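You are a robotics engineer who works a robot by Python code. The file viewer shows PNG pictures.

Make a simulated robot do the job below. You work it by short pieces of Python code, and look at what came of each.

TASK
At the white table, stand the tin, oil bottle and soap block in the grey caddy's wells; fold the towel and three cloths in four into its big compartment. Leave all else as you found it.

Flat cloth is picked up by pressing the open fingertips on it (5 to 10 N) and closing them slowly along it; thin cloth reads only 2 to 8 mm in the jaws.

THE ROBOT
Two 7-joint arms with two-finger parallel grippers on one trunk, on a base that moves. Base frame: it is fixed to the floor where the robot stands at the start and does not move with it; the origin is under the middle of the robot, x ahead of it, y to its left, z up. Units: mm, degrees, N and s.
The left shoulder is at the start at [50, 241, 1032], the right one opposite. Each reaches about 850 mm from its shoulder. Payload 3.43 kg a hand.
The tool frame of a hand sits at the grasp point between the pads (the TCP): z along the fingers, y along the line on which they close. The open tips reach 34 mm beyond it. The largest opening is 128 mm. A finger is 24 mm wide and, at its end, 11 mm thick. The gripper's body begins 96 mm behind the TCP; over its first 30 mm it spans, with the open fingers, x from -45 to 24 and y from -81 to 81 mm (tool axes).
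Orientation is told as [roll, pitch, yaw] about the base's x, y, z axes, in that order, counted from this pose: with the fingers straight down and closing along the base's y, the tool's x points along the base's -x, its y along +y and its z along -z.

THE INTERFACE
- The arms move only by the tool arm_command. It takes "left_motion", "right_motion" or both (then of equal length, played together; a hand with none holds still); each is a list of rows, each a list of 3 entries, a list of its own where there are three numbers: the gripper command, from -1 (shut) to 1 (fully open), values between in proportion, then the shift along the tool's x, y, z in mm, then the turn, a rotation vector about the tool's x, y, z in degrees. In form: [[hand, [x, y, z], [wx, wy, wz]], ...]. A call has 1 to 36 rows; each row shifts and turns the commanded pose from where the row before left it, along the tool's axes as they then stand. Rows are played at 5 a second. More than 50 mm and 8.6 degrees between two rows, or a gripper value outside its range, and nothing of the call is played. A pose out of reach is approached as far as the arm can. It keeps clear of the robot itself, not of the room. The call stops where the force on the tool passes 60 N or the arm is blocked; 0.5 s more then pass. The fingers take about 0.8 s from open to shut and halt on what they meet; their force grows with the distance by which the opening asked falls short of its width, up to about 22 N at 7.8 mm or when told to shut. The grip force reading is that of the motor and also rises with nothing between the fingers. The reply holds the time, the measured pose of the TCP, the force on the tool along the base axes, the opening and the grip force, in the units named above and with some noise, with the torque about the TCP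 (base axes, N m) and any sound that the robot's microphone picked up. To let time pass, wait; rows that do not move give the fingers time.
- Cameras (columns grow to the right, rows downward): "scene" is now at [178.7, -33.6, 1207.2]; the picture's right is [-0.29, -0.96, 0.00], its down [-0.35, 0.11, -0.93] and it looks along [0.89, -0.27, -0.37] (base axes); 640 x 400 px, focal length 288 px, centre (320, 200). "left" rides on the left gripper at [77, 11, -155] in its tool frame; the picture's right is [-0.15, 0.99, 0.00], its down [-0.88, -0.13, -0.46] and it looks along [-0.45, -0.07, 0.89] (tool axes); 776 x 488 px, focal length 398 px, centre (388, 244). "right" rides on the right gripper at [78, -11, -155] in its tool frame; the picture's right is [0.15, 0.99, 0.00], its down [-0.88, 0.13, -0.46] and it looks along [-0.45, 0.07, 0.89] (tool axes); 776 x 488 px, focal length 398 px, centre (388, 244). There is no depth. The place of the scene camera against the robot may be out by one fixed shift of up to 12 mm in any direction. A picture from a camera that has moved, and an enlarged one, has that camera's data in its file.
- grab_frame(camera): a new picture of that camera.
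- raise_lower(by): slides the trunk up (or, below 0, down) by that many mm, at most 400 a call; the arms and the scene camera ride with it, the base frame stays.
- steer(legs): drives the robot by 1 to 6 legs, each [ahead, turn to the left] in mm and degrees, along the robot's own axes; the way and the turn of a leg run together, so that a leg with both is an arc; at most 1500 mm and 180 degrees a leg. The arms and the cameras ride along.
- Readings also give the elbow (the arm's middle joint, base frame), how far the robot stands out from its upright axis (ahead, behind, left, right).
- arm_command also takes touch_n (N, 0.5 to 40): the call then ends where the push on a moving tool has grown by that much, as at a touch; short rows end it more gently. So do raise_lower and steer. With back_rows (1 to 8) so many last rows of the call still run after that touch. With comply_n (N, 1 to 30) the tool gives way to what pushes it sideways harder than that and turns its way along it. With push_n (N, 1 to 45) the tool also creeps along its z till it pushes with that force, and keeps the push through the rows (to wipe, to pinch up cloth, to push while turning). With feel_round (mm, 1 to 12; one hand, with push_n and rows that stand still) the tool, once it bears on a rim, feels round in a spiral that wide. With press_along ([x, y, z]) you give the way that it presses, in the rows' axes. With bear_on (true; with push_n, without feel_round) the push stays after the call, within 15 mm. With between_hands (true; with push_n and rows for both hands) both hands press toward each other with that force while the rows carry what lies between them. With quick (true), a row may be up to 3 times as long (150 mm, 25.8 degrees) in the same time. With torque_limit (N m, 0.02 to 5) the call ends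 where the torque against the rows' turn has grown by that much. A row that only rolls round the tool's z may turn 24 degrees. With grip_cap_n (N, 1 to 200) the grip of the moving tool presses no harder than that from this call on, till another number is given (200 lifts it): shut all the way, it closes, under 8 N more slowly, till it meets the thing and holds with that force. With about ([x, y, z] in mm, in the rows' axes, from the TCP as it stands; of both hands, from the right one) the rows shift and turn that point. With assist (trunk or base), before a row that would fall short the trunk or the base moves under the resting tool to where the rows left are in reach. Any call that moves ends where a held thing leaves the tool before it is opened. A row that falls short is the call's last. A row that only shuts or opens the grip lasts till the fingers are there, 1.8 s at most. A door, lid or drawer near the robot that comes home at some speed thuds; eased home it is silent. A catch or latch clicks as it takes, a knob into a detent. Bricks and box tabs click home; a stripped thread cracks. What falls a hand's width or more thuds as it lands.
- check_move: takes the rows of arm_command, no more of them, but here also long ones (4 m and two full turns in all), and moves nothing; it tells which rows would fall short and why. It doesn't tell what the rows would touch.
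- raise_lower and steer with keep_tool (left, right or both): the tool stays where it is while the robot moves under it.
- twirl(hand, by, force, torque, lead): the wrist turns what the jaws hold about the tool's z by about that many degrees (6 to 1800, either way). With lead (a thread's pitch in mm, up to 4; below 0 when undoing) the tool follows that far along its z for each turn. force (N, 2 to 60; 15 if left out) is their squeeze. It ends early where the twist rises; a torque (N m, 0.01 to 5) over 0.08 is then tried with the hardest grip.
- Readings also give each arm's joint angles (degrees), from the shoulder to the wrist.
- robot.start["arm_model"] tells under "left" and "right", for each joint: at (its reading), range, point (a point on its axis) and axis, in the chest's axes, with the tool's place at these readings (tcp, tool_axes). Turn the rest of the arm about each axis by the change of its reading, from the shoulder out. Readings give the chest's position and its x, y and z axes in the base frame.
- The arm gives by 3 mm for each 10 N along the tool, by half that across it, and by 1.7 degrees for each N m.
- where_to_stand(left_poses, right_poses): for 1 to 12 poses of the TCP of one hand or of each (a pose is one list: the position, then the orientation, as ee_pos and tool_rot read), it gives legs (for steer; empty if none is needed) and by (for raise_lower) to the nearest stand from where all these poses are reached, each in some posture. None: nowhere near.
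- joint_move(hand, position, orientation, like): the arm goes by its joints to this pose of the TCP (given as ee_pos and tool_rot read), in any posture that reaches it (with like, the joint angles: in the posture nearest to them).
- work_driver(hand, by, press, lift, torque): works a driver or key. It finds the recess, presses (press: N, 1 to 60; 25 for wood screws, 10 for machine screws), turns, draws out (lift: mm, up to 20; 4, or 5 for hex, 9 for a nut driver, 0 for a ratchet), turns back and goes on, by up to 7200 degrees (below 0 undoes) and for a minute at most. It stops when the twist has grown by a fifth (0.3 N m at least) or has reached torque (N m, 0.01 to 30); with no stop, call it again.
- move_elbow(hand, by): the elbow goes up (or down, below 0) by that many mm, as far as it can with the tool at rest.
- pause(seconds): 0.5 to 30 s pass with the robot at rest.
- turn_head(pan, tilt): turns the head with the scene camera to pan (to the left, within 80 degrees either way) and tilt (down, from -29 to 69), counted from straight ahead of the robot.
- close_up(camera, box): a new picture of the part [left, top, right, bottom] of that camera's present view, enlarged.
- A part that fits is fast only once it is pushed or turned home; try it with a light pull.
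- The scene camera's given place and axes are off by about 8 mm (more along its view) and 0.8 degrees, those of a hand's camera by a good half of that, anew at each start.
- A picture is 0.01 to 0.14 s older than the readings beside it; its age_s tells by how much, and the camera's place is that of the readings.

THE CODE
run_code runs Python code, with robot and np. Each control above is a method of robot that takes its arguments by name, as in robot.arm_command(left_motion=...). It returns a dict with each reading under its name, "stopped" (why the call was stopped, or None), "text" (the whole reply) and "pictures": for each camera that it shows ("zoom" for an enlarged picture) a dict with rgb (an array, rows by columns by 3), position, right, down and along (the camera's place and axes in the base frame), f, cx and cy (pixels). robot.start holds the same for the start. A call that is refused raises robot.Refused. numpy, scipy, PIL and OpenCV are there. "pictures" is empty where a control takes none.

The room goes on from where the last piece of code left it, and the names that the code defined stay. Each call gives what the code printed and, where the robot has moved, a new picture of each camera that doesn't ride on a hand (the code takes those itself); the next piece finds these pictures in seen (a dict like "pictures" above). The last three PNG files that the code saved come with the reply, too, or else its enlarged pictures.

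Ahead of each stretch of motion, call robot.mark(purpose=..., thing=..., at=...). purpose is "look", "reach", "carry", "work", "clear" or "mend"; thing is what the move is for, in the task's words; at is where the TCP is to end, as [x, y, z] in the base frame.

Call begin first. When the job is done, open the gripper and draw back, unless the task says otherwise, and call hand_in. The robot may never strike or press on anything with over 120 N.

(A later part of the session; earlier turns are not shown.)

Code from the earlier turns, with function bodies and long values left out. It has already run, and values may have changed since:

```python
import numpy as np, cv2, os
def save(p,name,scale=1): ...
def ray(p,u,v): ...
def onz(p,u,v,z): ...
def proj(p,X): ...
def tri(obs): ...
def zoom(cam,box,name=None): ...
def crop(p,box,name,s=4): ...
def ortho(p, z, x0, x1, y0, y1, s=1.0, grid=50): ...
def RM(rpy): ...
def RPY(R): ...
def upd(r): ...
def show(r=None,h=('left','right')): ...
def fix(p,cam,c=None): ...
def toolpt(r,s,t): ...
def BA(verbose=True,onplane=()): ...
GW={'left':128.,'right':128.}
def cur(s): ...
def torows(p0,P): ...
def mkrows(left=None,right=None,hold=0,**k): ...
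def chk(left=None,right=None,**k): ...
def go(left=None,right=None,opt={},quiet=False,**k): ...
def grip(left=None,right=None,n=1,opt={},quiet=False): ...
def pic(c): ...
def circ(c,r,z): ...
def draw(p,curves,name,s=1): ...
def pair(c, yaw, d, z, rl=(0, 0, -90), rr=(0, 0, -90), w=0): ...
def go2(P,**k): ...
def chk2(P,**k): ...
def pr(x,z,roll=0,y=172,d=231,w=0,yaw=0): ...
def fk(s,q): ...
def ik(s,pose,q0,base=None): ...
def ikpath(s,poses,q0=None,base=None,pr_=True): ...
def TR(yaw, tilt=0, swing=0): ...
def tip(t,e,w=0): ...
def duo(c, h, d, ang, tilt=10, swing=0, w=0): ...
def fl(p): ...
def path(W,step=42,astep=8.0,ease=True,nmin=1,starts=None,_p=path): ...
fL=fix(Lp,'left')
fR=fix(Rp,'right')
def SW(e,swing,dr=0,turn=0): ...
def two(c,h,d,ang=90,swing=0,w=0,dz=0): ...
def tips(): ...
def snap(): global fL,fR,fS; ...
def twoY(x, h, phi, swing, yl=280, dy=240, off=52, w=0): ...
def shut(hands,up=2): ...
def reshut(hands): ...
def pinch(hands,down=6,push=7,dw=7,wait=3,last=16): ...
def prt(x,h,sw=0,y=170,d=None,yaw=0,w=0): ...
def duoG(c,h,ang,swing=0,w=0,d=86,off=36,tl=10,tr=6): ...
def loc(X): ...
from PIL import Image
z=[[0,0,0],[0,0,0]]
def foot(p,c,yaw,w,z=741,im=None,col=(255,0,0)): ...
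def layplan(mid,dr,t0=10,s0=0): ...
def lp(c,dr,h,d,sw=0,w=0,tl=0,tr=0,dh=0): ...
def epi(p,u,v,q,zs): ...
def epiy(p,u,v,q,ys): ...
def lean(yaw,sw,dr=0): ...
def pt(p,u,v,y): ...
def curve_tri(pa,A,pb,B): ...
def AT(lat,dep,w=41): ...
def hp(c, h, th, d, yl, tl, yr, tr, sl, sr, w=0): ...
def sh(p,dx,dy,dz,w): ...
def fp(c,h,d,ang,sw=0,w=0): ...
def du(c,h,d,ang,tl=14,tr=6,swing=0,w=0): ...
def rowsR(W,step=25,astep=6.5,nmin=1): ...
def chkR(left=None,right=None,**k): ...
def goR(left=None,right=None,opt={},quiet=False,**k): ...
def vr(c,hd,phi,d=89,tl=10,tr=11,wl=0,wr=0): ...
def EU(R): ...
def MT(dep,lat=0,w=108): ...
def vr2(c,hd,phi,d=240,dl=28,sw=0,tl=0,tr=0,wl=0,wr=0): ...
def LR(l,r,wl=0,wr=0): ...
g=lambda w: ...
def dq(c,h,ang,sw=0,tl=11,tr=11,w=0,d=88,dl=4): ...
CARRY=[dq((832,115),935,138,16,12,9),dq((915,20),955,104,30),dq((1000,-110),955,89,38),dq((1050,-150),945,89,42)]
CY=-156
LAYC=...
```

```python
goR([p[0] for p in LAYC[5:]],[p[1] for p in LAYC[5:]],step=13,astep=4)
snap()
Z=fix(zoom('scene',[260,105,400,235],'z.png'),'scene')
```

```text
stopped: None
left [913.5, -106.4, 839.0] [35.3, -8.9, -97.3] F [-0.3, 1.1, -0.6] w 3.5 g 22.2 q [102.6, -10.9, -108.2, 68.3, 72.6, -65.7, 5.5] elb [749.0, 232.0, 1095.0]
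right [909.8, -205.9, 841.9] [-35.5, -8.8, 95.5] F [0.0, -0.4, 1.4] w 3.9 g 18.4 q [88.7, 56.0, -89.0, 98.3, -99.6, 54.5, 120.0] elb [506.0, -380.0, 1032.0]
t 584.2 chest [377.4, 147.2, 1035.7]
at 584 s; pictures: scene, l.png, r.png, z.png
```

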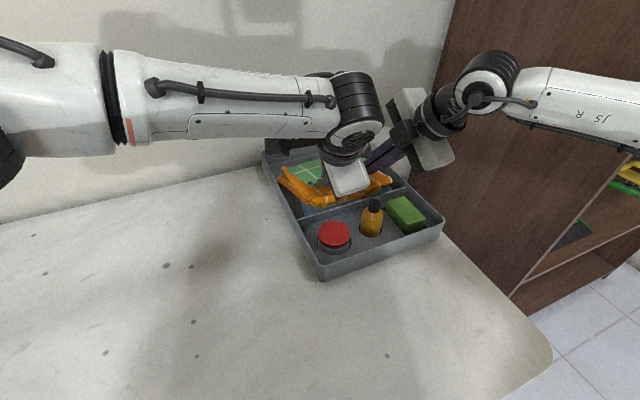

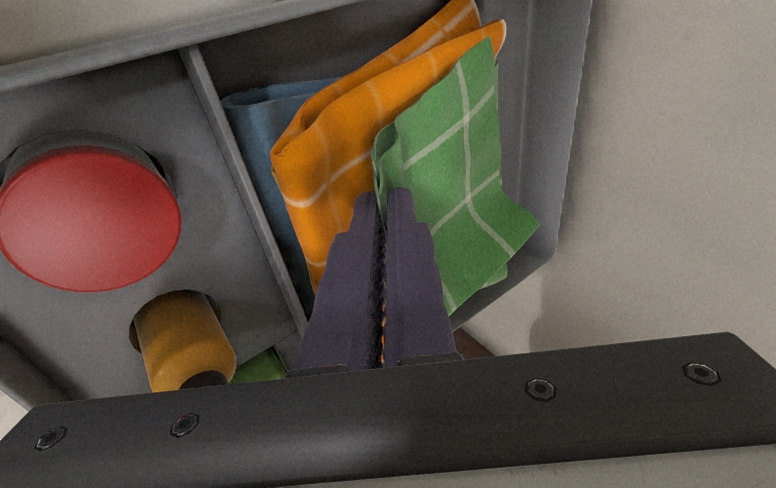

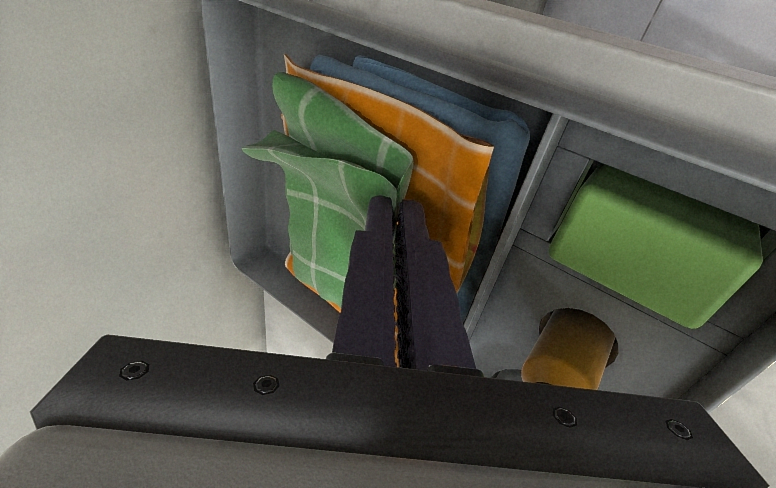

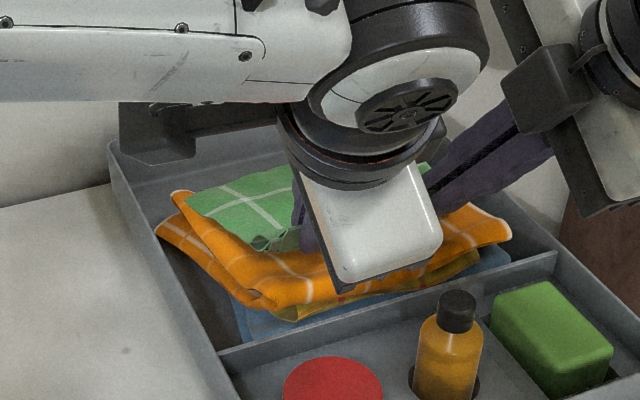

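```python
print('upper fold end',tri([(fR,243,148),(fL,540,224)]))
print('lower fold end',tri([(fR,274,76),(fL,507,276)]))
print('upper open',tri([(fR,291,268),(fL,490,38)]),tri([(Z,186,198),(fL,490,38)]))
print('edge',tri([(fR,287,197),(fL,500,170)]))
ZR=fix(zoom('right',[220,40,480,320],'zr.png'),'right')
ZL=fix(zoom('left',[330,20,600,320],'zl.png'),'left')
```

```text
upper fold end (array([1053.69, -189.27,  813.71]), [0.1, 0.1])
lower fold end (array([1036.18, -238.79,  799.99]), [0.1, 0.1])
upper open (array([1044.14,  -64.9 ,  778.41]), [2.5, 2.5]) (array([1026.66,  -59.56,  791.19]), [0.4, 0.4])
edge (array([1039.54, -147.17,  788.48]), [0.2, 0.2])
at 584 s; pictures: zr.png, zl.png
```

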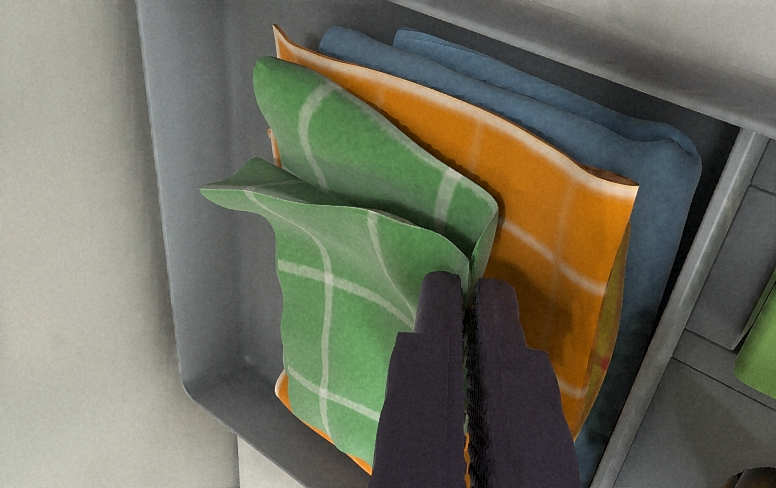

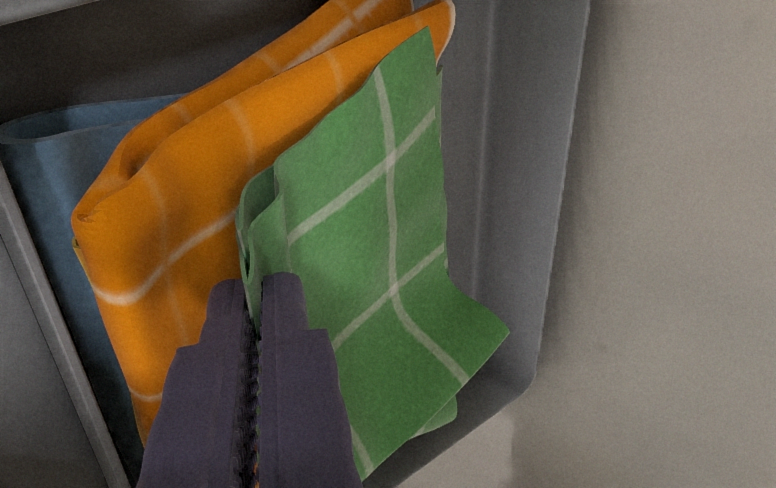

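```python
REL=[dq((929,CY),817,89,35,w=22),dq((912,CY),840,89,28,w=26),dq((900,CY),900,89,22,w=34,d=130)]
if chkR([p[0] for p in REL],[p[1] for p in REL],step=15,astep=4):
    robot.mark(purpose='clear',thing='green cloth',at=[float(v) for v in REL[-1][0][:3]])
    goR([REL[0][0]],[REL[0][1]],nmin=3,quiet=True)
    goR([p[0] for p in REL[1:]],[p[1] for p in REL[1:]],step=15,astep=4)
    snap()
    Z=fix(zoom('scene',[260,115,410,235],'z.png'),'scene')
```

```text
8 rows: every row is in reach
stopped: None
left [889.8, -84.7, 927.8] [22.6, -10.2, -95.5] F [-1.8, -1.8, -2.0] w 33.5 g 0.1 q [108.9, -5.9, -96.2, 66.0, 89.9, -76.6, -7.6] elb [751.0, 258.0, 1133.0]
right [886.0, -228.1, 930.9] [-22.5, -10.5, 93.1] F [0.5, -0.4, 0.2] w 34.7 g 0.1 q [99.6, 51.8, -84.0, 86.7, -83.3, 79.1, 112.3] elb [523.0, -369.0, 1072.0]
t 587.3 chest [377.3, 147.3, 1035.7]
at 587 s; pictures: scene, l.png, r.png, z.png
```

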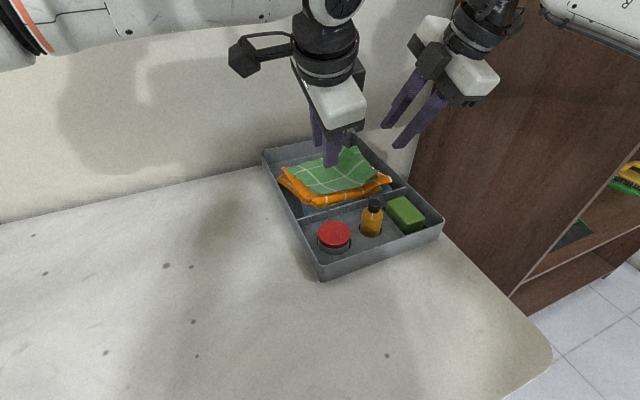

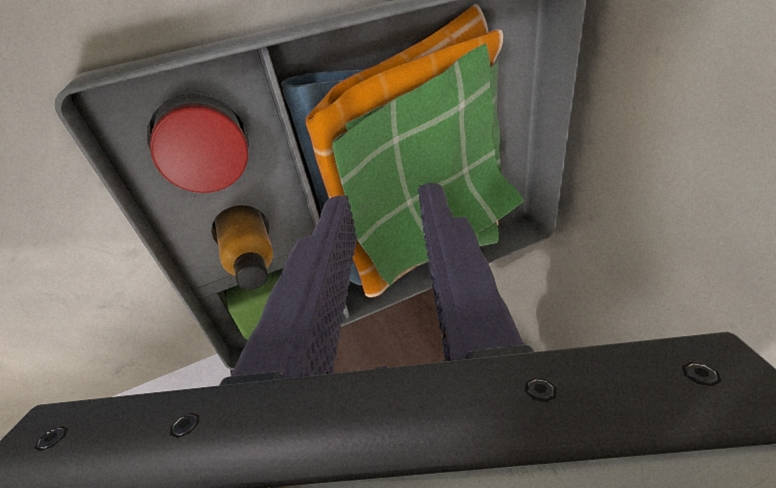

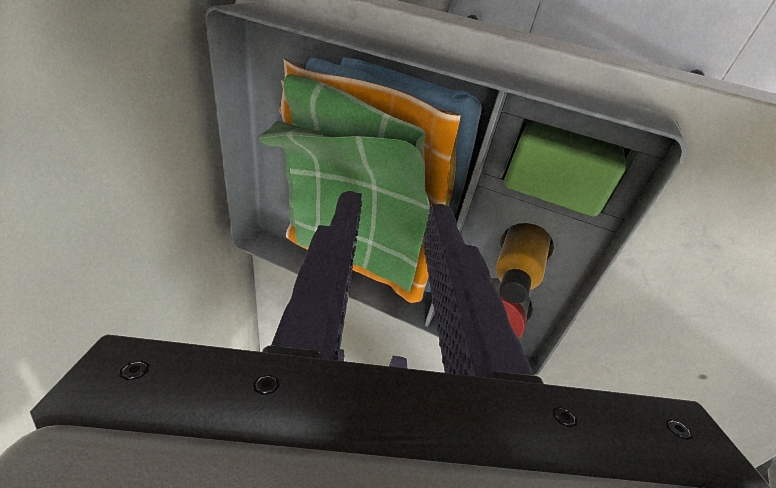

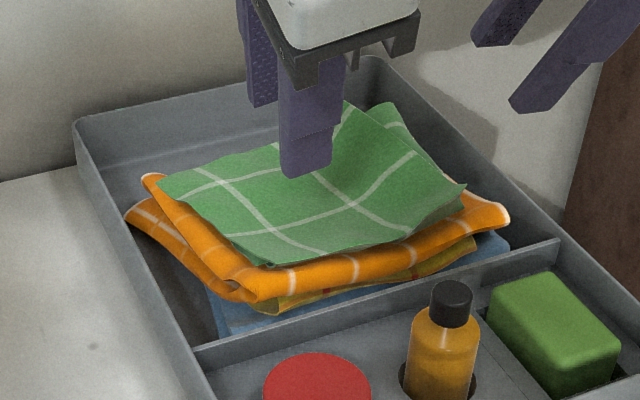

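```python
pts=dict(uo=tri([(Z,157,182),(fL,486,44)]),uf=tri([(fL,523,201),(fR,259,139)]),lf=tri([(fL,498,242),(fR,284,77)]),no=tri([(fL,333,143),(fR,408,291)]),nc=tri([(Z,466,185),(fR,424,129)]),c11=tri([(fL,466,171),(fR,318,173)]),c21=tri([(fL,411,201),(fR,374,188)]))
for k,v in pts.items(): print(k,v)
ZR=fix(zoom('right',[240,50,470,310],'zr.png'),'right')
ZL=fix(zoom('left',[290,10,550,300],'zl.png'),'left')
Image.fromarray(np.hstack([ortho(fL,795,860,1120,-280,-20,2.4,20),ortho(fR,795,860,1120,-280,-20,2.4,20)])).save('o.png')
```

```text
uo (array([1037.64,  -62.15,  782.57]), [0.5, 0.5])
uf (array([1050.83, -189.61,  817.16]), [0.5, 0.5])
lf (array([1035.64, -239.44,  801.76]), [0.2, 0.2])
no (array([901.08, -85.64, 811.34]), [0.5, 0.5])
nc (array([ 921.51, -229.43,  803.62]), [4.1, 4.1])
c11 (array([1012.26, -157.97,  787.76]), [0.2, 0.2])
c21 (array([ 955.61, -164.21,  790.81]), [0.4, 0.4])
at 587 s; pictures: zr.png, zl.png, o.png
```

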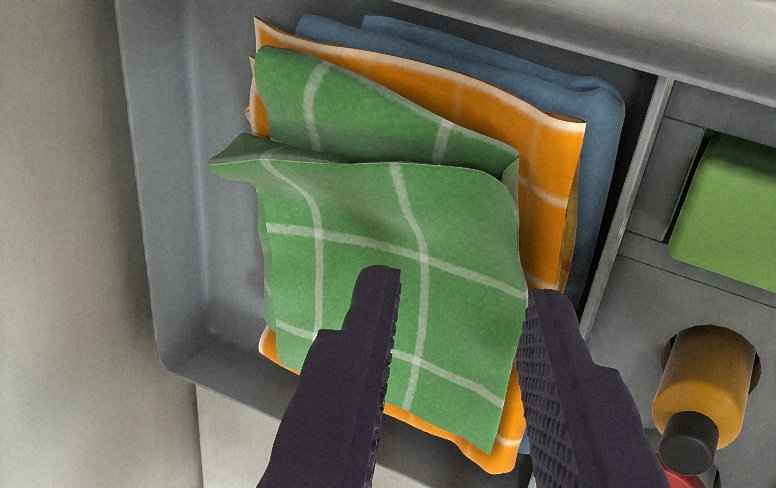

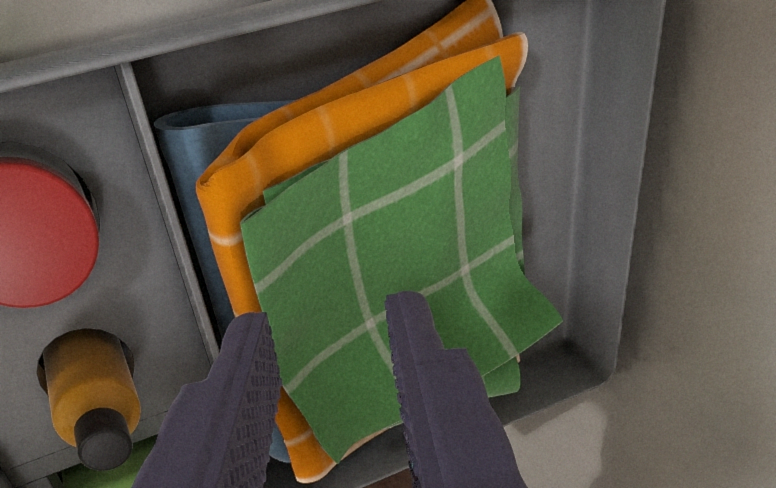

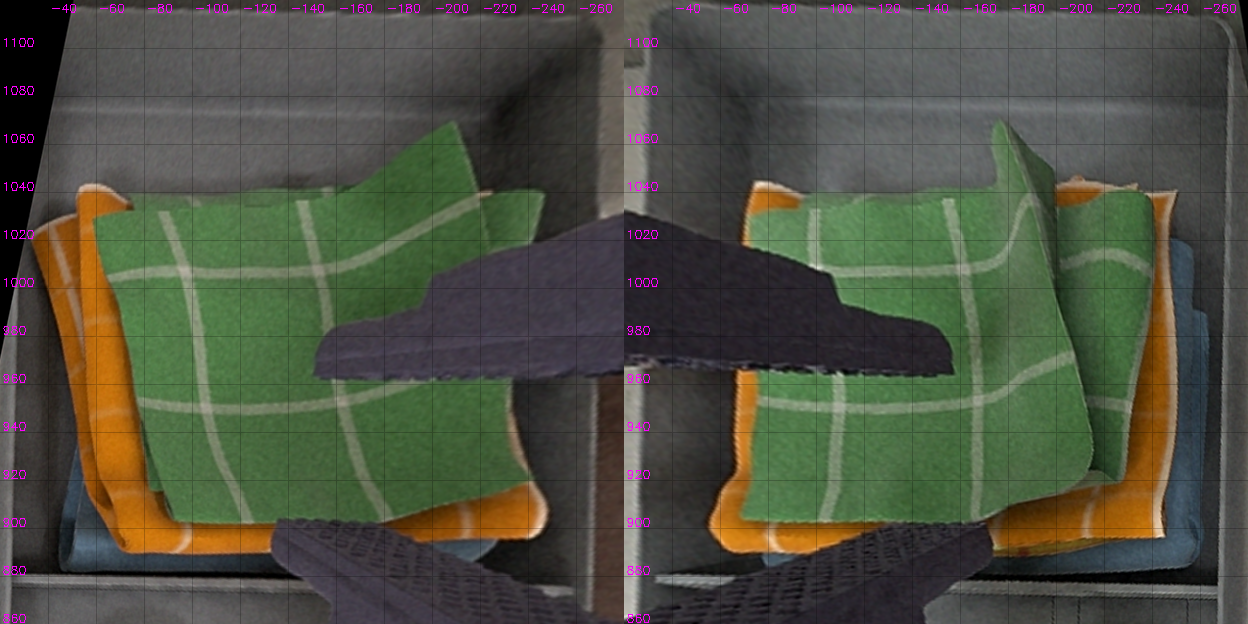

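```python
eS=TR(-171,-28,0)
pS=np.array([1030,-193.5,806.])
PR=[tip([950,-215,895],SW(TR(-220,0,0),26,0,0),34),tip(pS-RM(eS)[:,2]*35,eS,34)]
PL=[tip([850,60,925],TR(-90,8,14),50),tip([800,230,930],TR(-92,4,6),70)]
eE=TR(-180,-28,0)
if chkR(PL+PL[-1:]*2,PR+[tip(pS,eS,34),tip([1024,-232,806],eE,0)],step=30,astep=7):
    robot.mark(purpose='mend',thing='green cloth',at=[float(v) for v in tip(pS,eS)[:3]])
    goR(PL,PR,step=30,astep=7)
    snap()
    Z=fix(zoom('scene',[260,115,410,235],'z.png'),'scene')
    ZR=fix(zoom('right',[250,70,550,300],'zr.png'),'right')
```

```text
18 rows: every row is in reach
stopped: None
left [795.4, 232.3, 963.0] [6.1, -4.0, -92.2] F [0.8, -0.7, 0.0] w 68.2 g 0.0 q [117.0, 47.7, -89.5, 116.3, 110.1, -95.1, -9.3] elb [719.0, 540.0, 1137.0]
right [998.5, -198.7, 866.9] [0.2, 27.8, -171.1] F [-0.9, -2.6, 1.3] w 34.7 g 0.0 q [94.1, 33.2, -89.6, 67.2, -94.4, 66.7, 13.9] elb [604.0, -307.0, 1055.0]
t 591.0 chest [377.3, 147.3, 1035.3]
at 591 s; pictures: scene, r.png, z.png, zr.png
```

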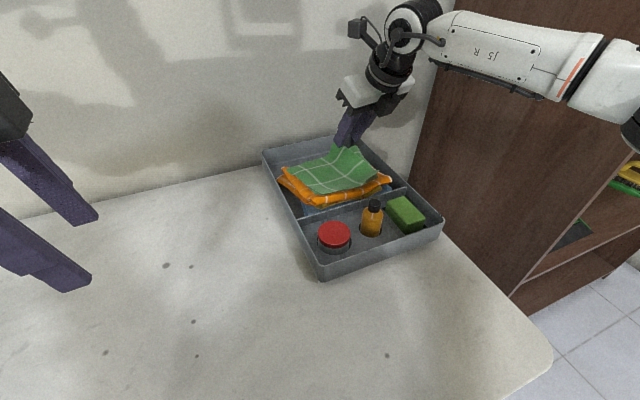

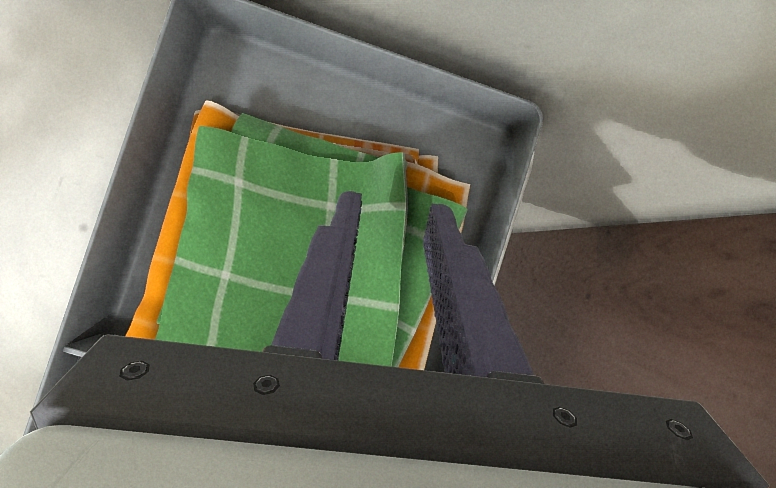

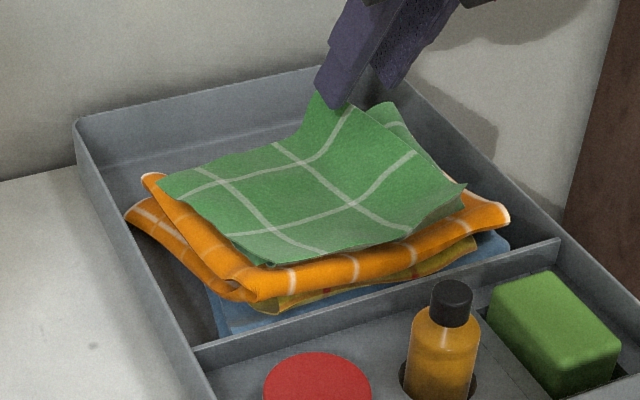

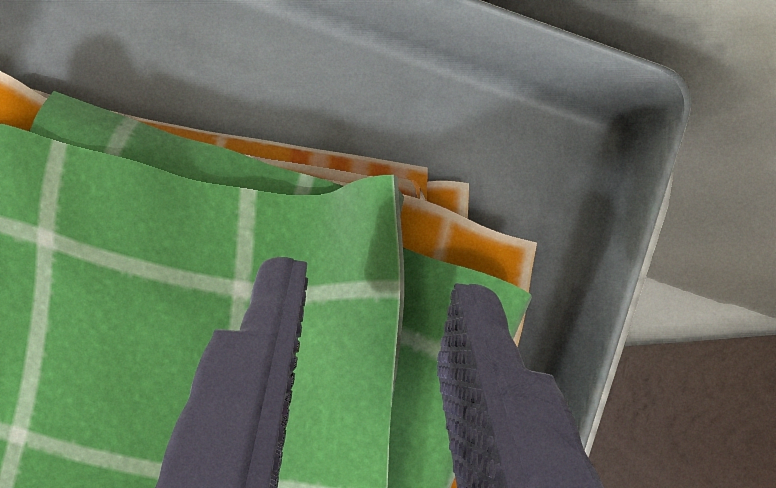

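```python
print(tri([(ZR,400,290),(Z,352,105)]),tri([(fR,398,307),(Z,416,152)]),tri([(ZR,393,176),(Z,316,90)]))
print('top open',tri([(fR,199,127),(Z,157,182)]),'2nd?',onz(fR,240,114,778),'line ends',onz(fR,245,140,781),onz(fR,276,130,777))
```

```text
(array([1023.39, -201.16,  813.87]), [1.7, 1.7]) (array([ 964.59, -215.42,  808.3 ]), [0.5, 0.5]) (array([1053.95, -189.92,  811.36]), [2.3, 2.3])
top open (array([1036.89,  -62.15,  782.05]), [0.8, 0.8]) 2nd? [1053.23  -83.48  778.  ] line ends [1037.35  -92.47  781.  ] [1050.47 -108.36  777.  ]
at 591 s; pictures: none, as the robot has not moved
```

```python
eS=TR(-166,-26,0);pS=np.array([1030,-201.5,803.])
if chkR(None,[tip(pS,eS,32)]):
    goR(None,[tip(pS,eS,32)],step=10,quiet=True)
    r=robot.arm_command(right_motion=[[g(22)]+z,[g(14)]+z,[-1]+z,[-1]+z,[-1]+z],grip_cap_n=200);upd(r);GW['right']=0;show(r,['right'])
    snap()
    Z=fix(zoom('scene',[260,115,410,235],'z.png'),'scene')
    ZR=fix(zoom('right',[250,70,550,300],'zr.png'),'right')
```

```text
2 rows: every row is in reach
stopped: None
right [1015.1, -204.6, 833.5] [0.0, 26.3, -166.0] F [0.7, -1.6, 3.1] w 2.3 g 21.8 q [90.4, 29.0, -88.6, 56.7, -91.2, 65.2, 1.3] elb [619.0, -289.0, 1038.0]
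t 594.9 chest [377.3, 147.3, 1035.3]
at 595 s; pictures: scene, r.png, z.png, zr.png
```

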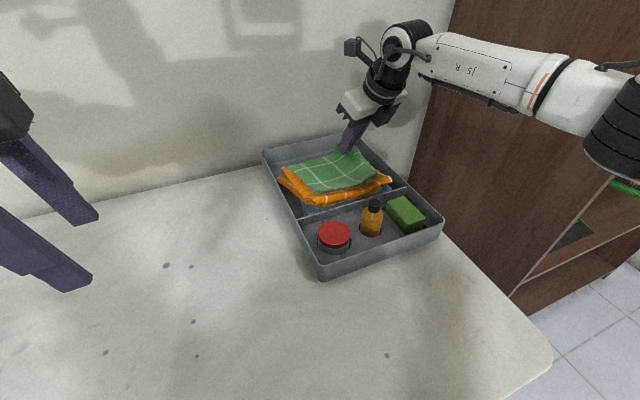

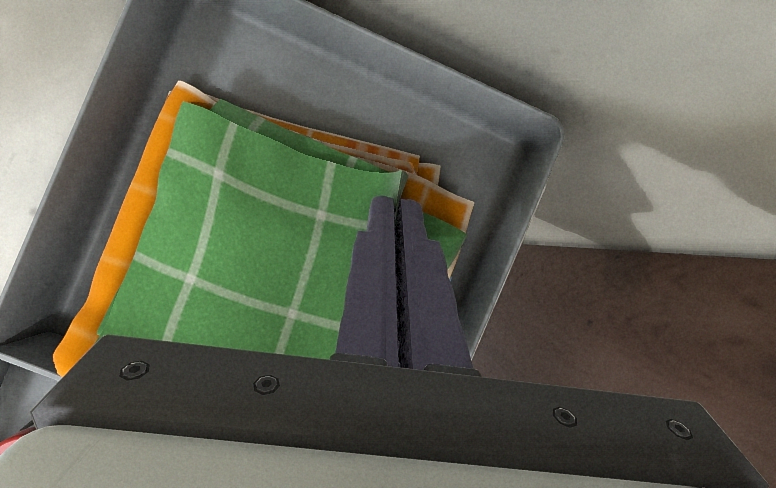

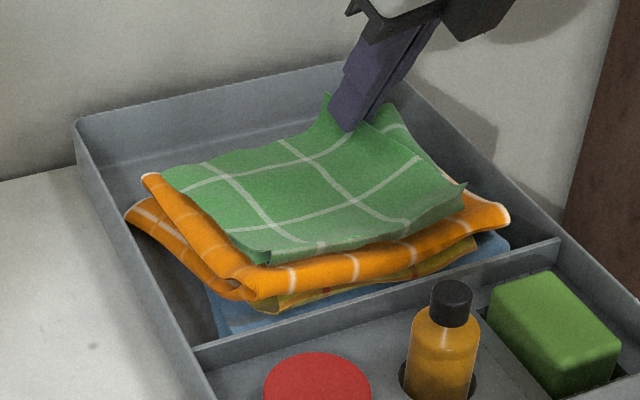

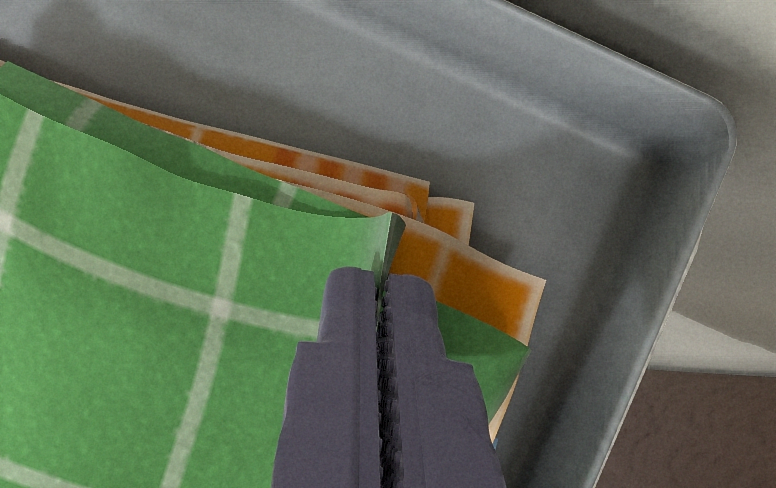

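```python
PR=[tip([1029,-214,808],TR(-171,-26,-7)),tip([1024,-232,808],TR(-180,-26,-20))]
if chkR(None,PR,step=7,astep=4):
    robot.mark(purpose='mend',thing='green cloth',at=[float(v) for v in PR[-1][:3]])
    goR(None,PR,step=7,astep=4)
    snap()
    Z=fix(zoom('scene',[260,115,410,235],'z.png'),'scene')
    ZR=fix(zoom('right',[130,70,520,340],'zr.png'),'right')
```

```text
8 rows: every row is in reach
stopped: None
right [1008.8, -243.1, 836.6] [-21.6, 24.2, 170.8] F [0.7, 0.8, 0.8] w 2.0 g 22.1 q [86.4, 32.7, -80.8, 47.6, -78.9, 66.7, 3.3] elb [606.0, -305.0, 1022.0]
t 596.9 chest [377.2, 147.2, 1035.3]
at 597 s; pictures: scene, r.png, z.png, zr.png
```

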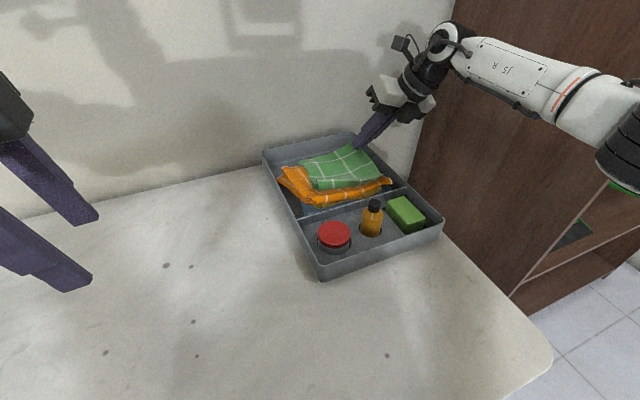

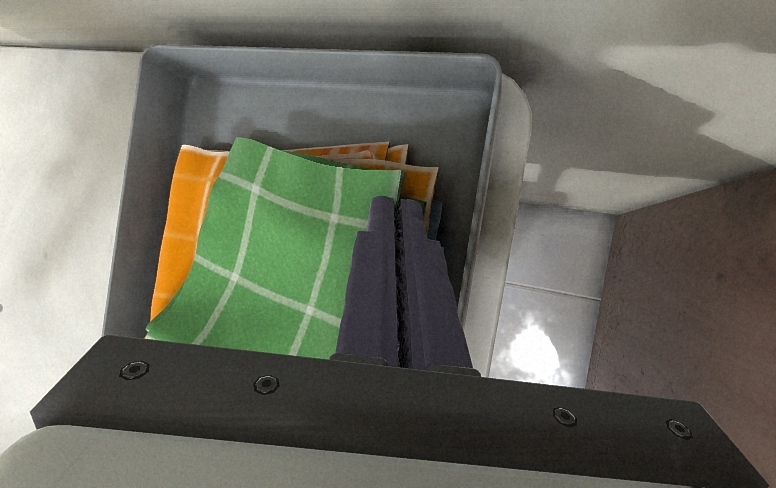

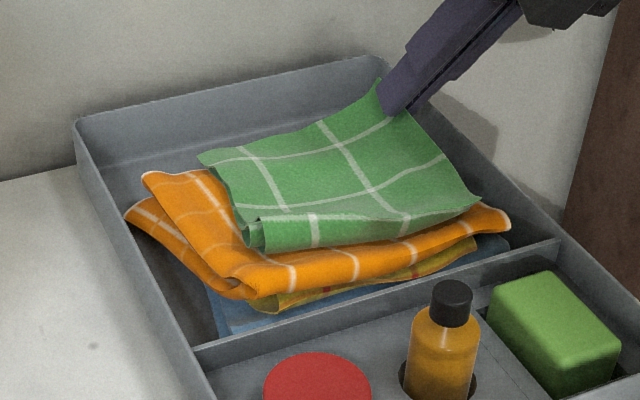

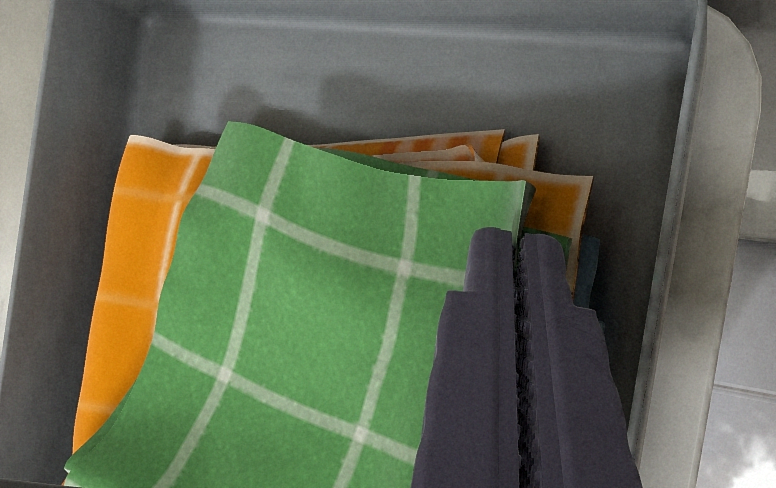

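```python
print('top open',tri([(fR,237,138),(Z,197,155)]),'lower fold end',onz(ZR,571,239,800))
e1=TR(-180,-26,-20);f1=RM(e1)[:,2];p1=np.array([1024,-232,808.])
PR=[tip(p1+[0,-1,2],e1,22),tip(p1-f1*35+[0,0,5],e1,30),tip([935,-190,900],TR(-175,-14,-6),70)]
if chkR(None,PR,step=22):
    robot.mark(purpose='clear',thing='green cloth',at=[float(v) for v in PR[-1][:3]])
    goR(None,PR[:1],nmin=3,quiet=True)
    goR(None,PR[1:],step=22)
    snap()
    Z=fix(zoom('scene',[260,115,410,235],'z.png'),'scene')
    Image.fromarray(ortho(fR,795,860,1120,-280,-20,3,20)).save('o.png')
```

```text
top open (array([1065.56, -101.76,  773.91]), [1.1, 1.1]) lower fold end [1032.92 -246.75  800.  ]
8 rows: every row is in reach
stopped: None
right [926.8, -193.6, 932.1] [-6.0, 13.9, -176.5] F [-0.9, -1.9, 0.7] w 70.2 g 0.1 q [102.2, 34.7, -87.6, 68.1, -82.7, 87.3, 17.6] elb [593.0, -312.0, 1093.0]
t 600.0 chest [377.2, 147.3, 1036.3]
at 600 s; pictures: scene, r.png, z.png, o.png
```

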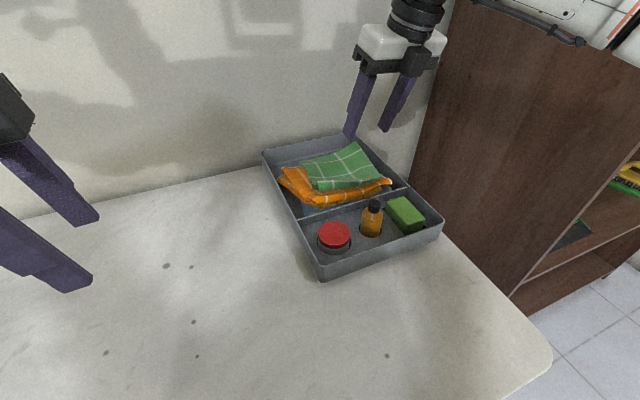

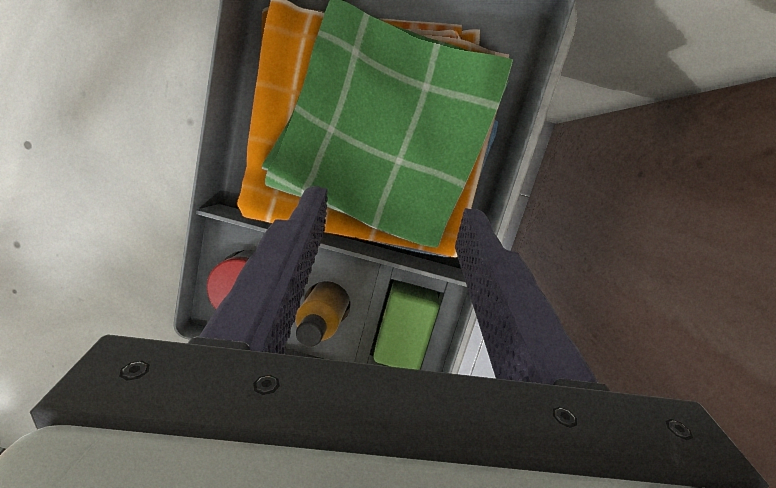

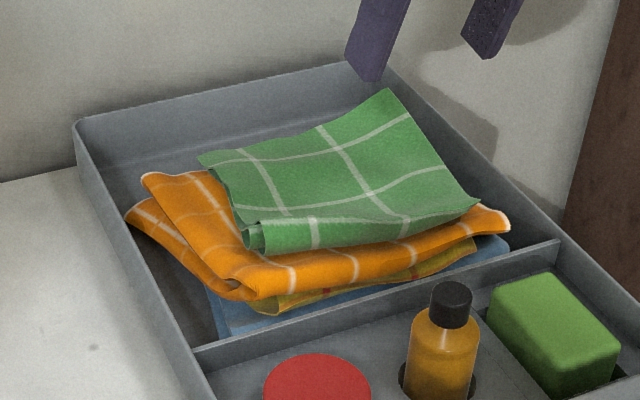

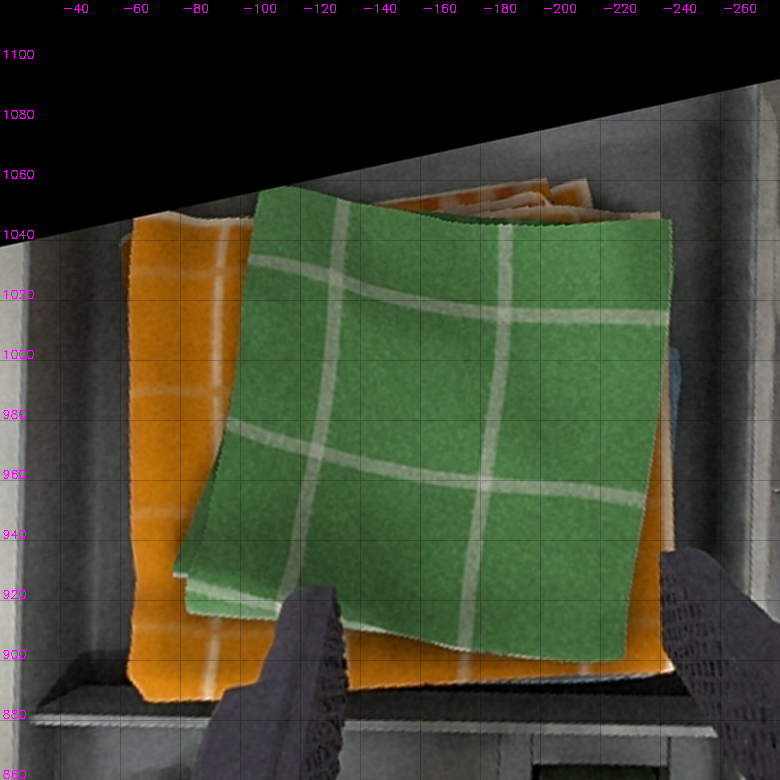

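```python
PR=[tip([830,-150,935],TR(-172,-6,0),100),tip([720,-110,940],TR(-170,0,0),128)]
l0=cur('left');PL=[list(l0[:6])+[100],list(l0[:6])+[128]]
if chkR(PL,PR,step=35):
    robot.mark(purpose='clear',thing='green cloth',at=[float(v) for v in PR[-1][:3]])
    goR(PL,PR,step=35)
    upd(robot.pause(seconds=1.5))
    snap()
    Z=fix(zoom('scene',[245,120,465,290],'z.png'),'scene')
    Image.fromarray(fS['rgb']).resize((1280,800),Image.LANCZOS).save('s.png')
```

```text
8 rows: every row is in reach
stopped: None
left [794.9, 232.3, 962.5] [6.0, -3.9, -92.2] F [0.3, -0.5, -0.8] w 127.9 g 0.0 q [116.9, 47.7, -89.6, 116.4, 110.2, -95.0, -9.2] elb [720.0, 539.0, 1137.0]
right [720.0, -110.1, 974.4] [0.1, 0.3, -169.8] F [0.0, 0.2, 0.9] w 127.9 g 0.3 q [113.0, 43.6, -84.8, 109.1, -67.1, 103.8, 46.2] elb [544.0, -341.0, 1130.0]
t 602.0 chest [377.3, 147.3, 1035.9]
at 603 s; pictures: scene, r.png, z.png, s.png
```

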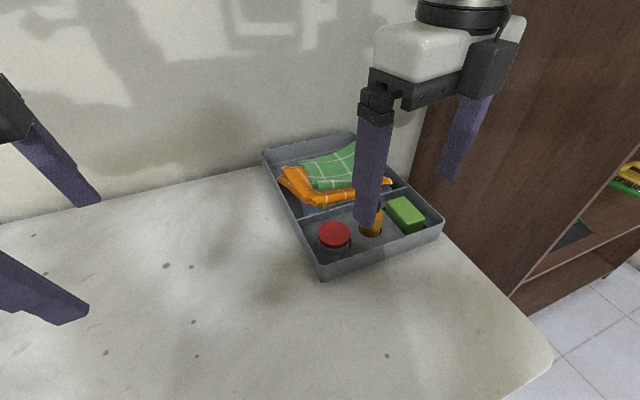

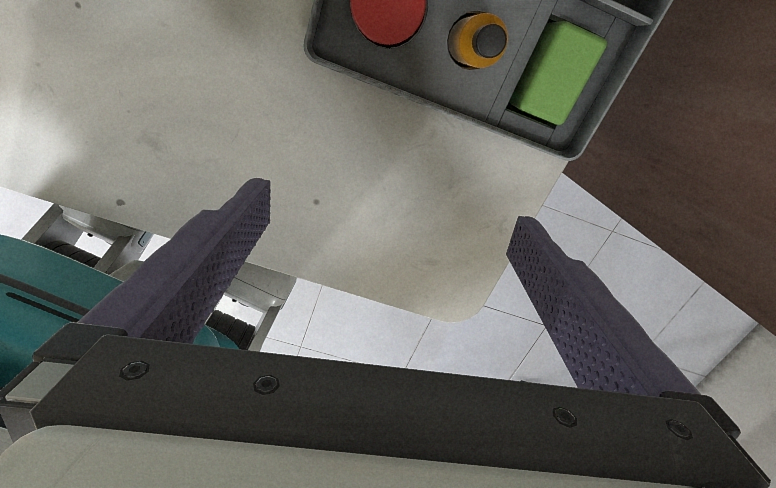

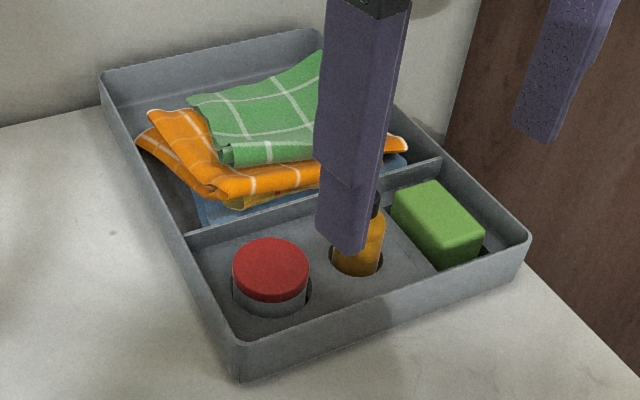

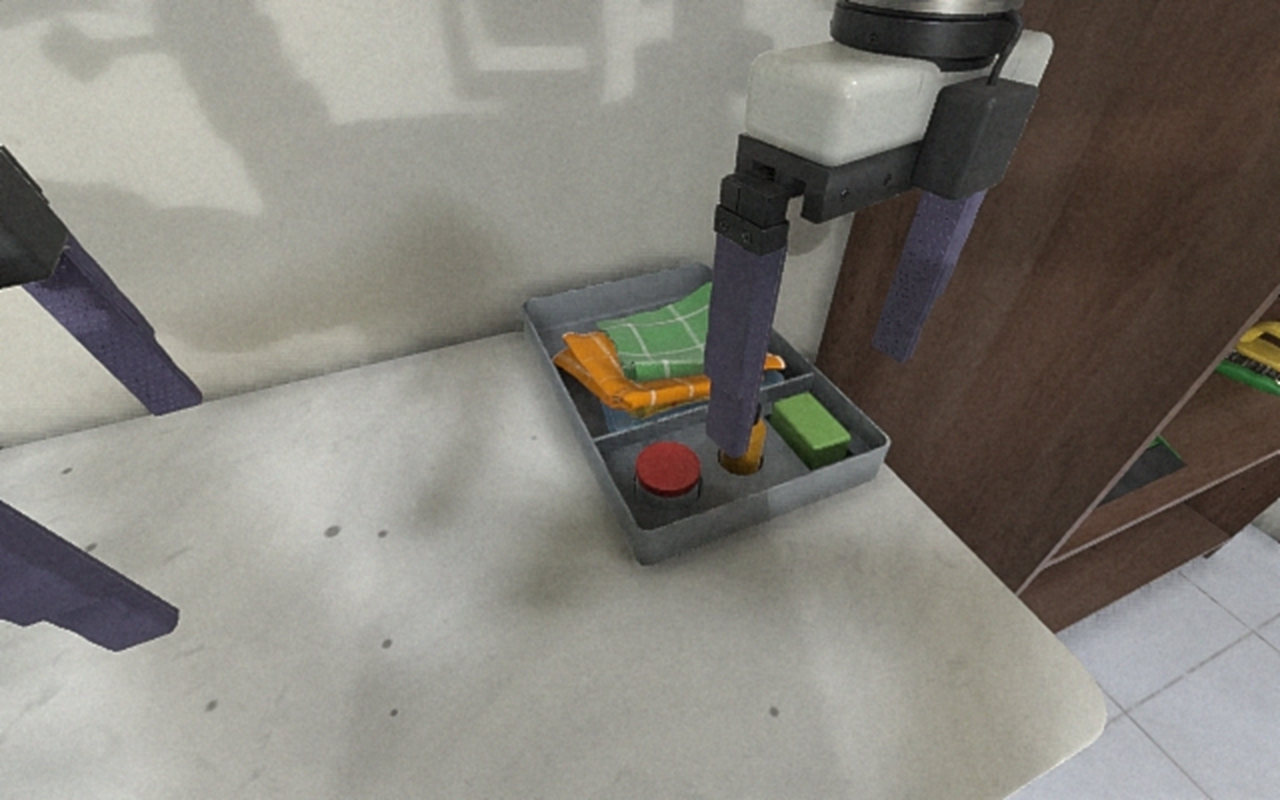

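Request:
hand_in()

```text
Handed in.
```

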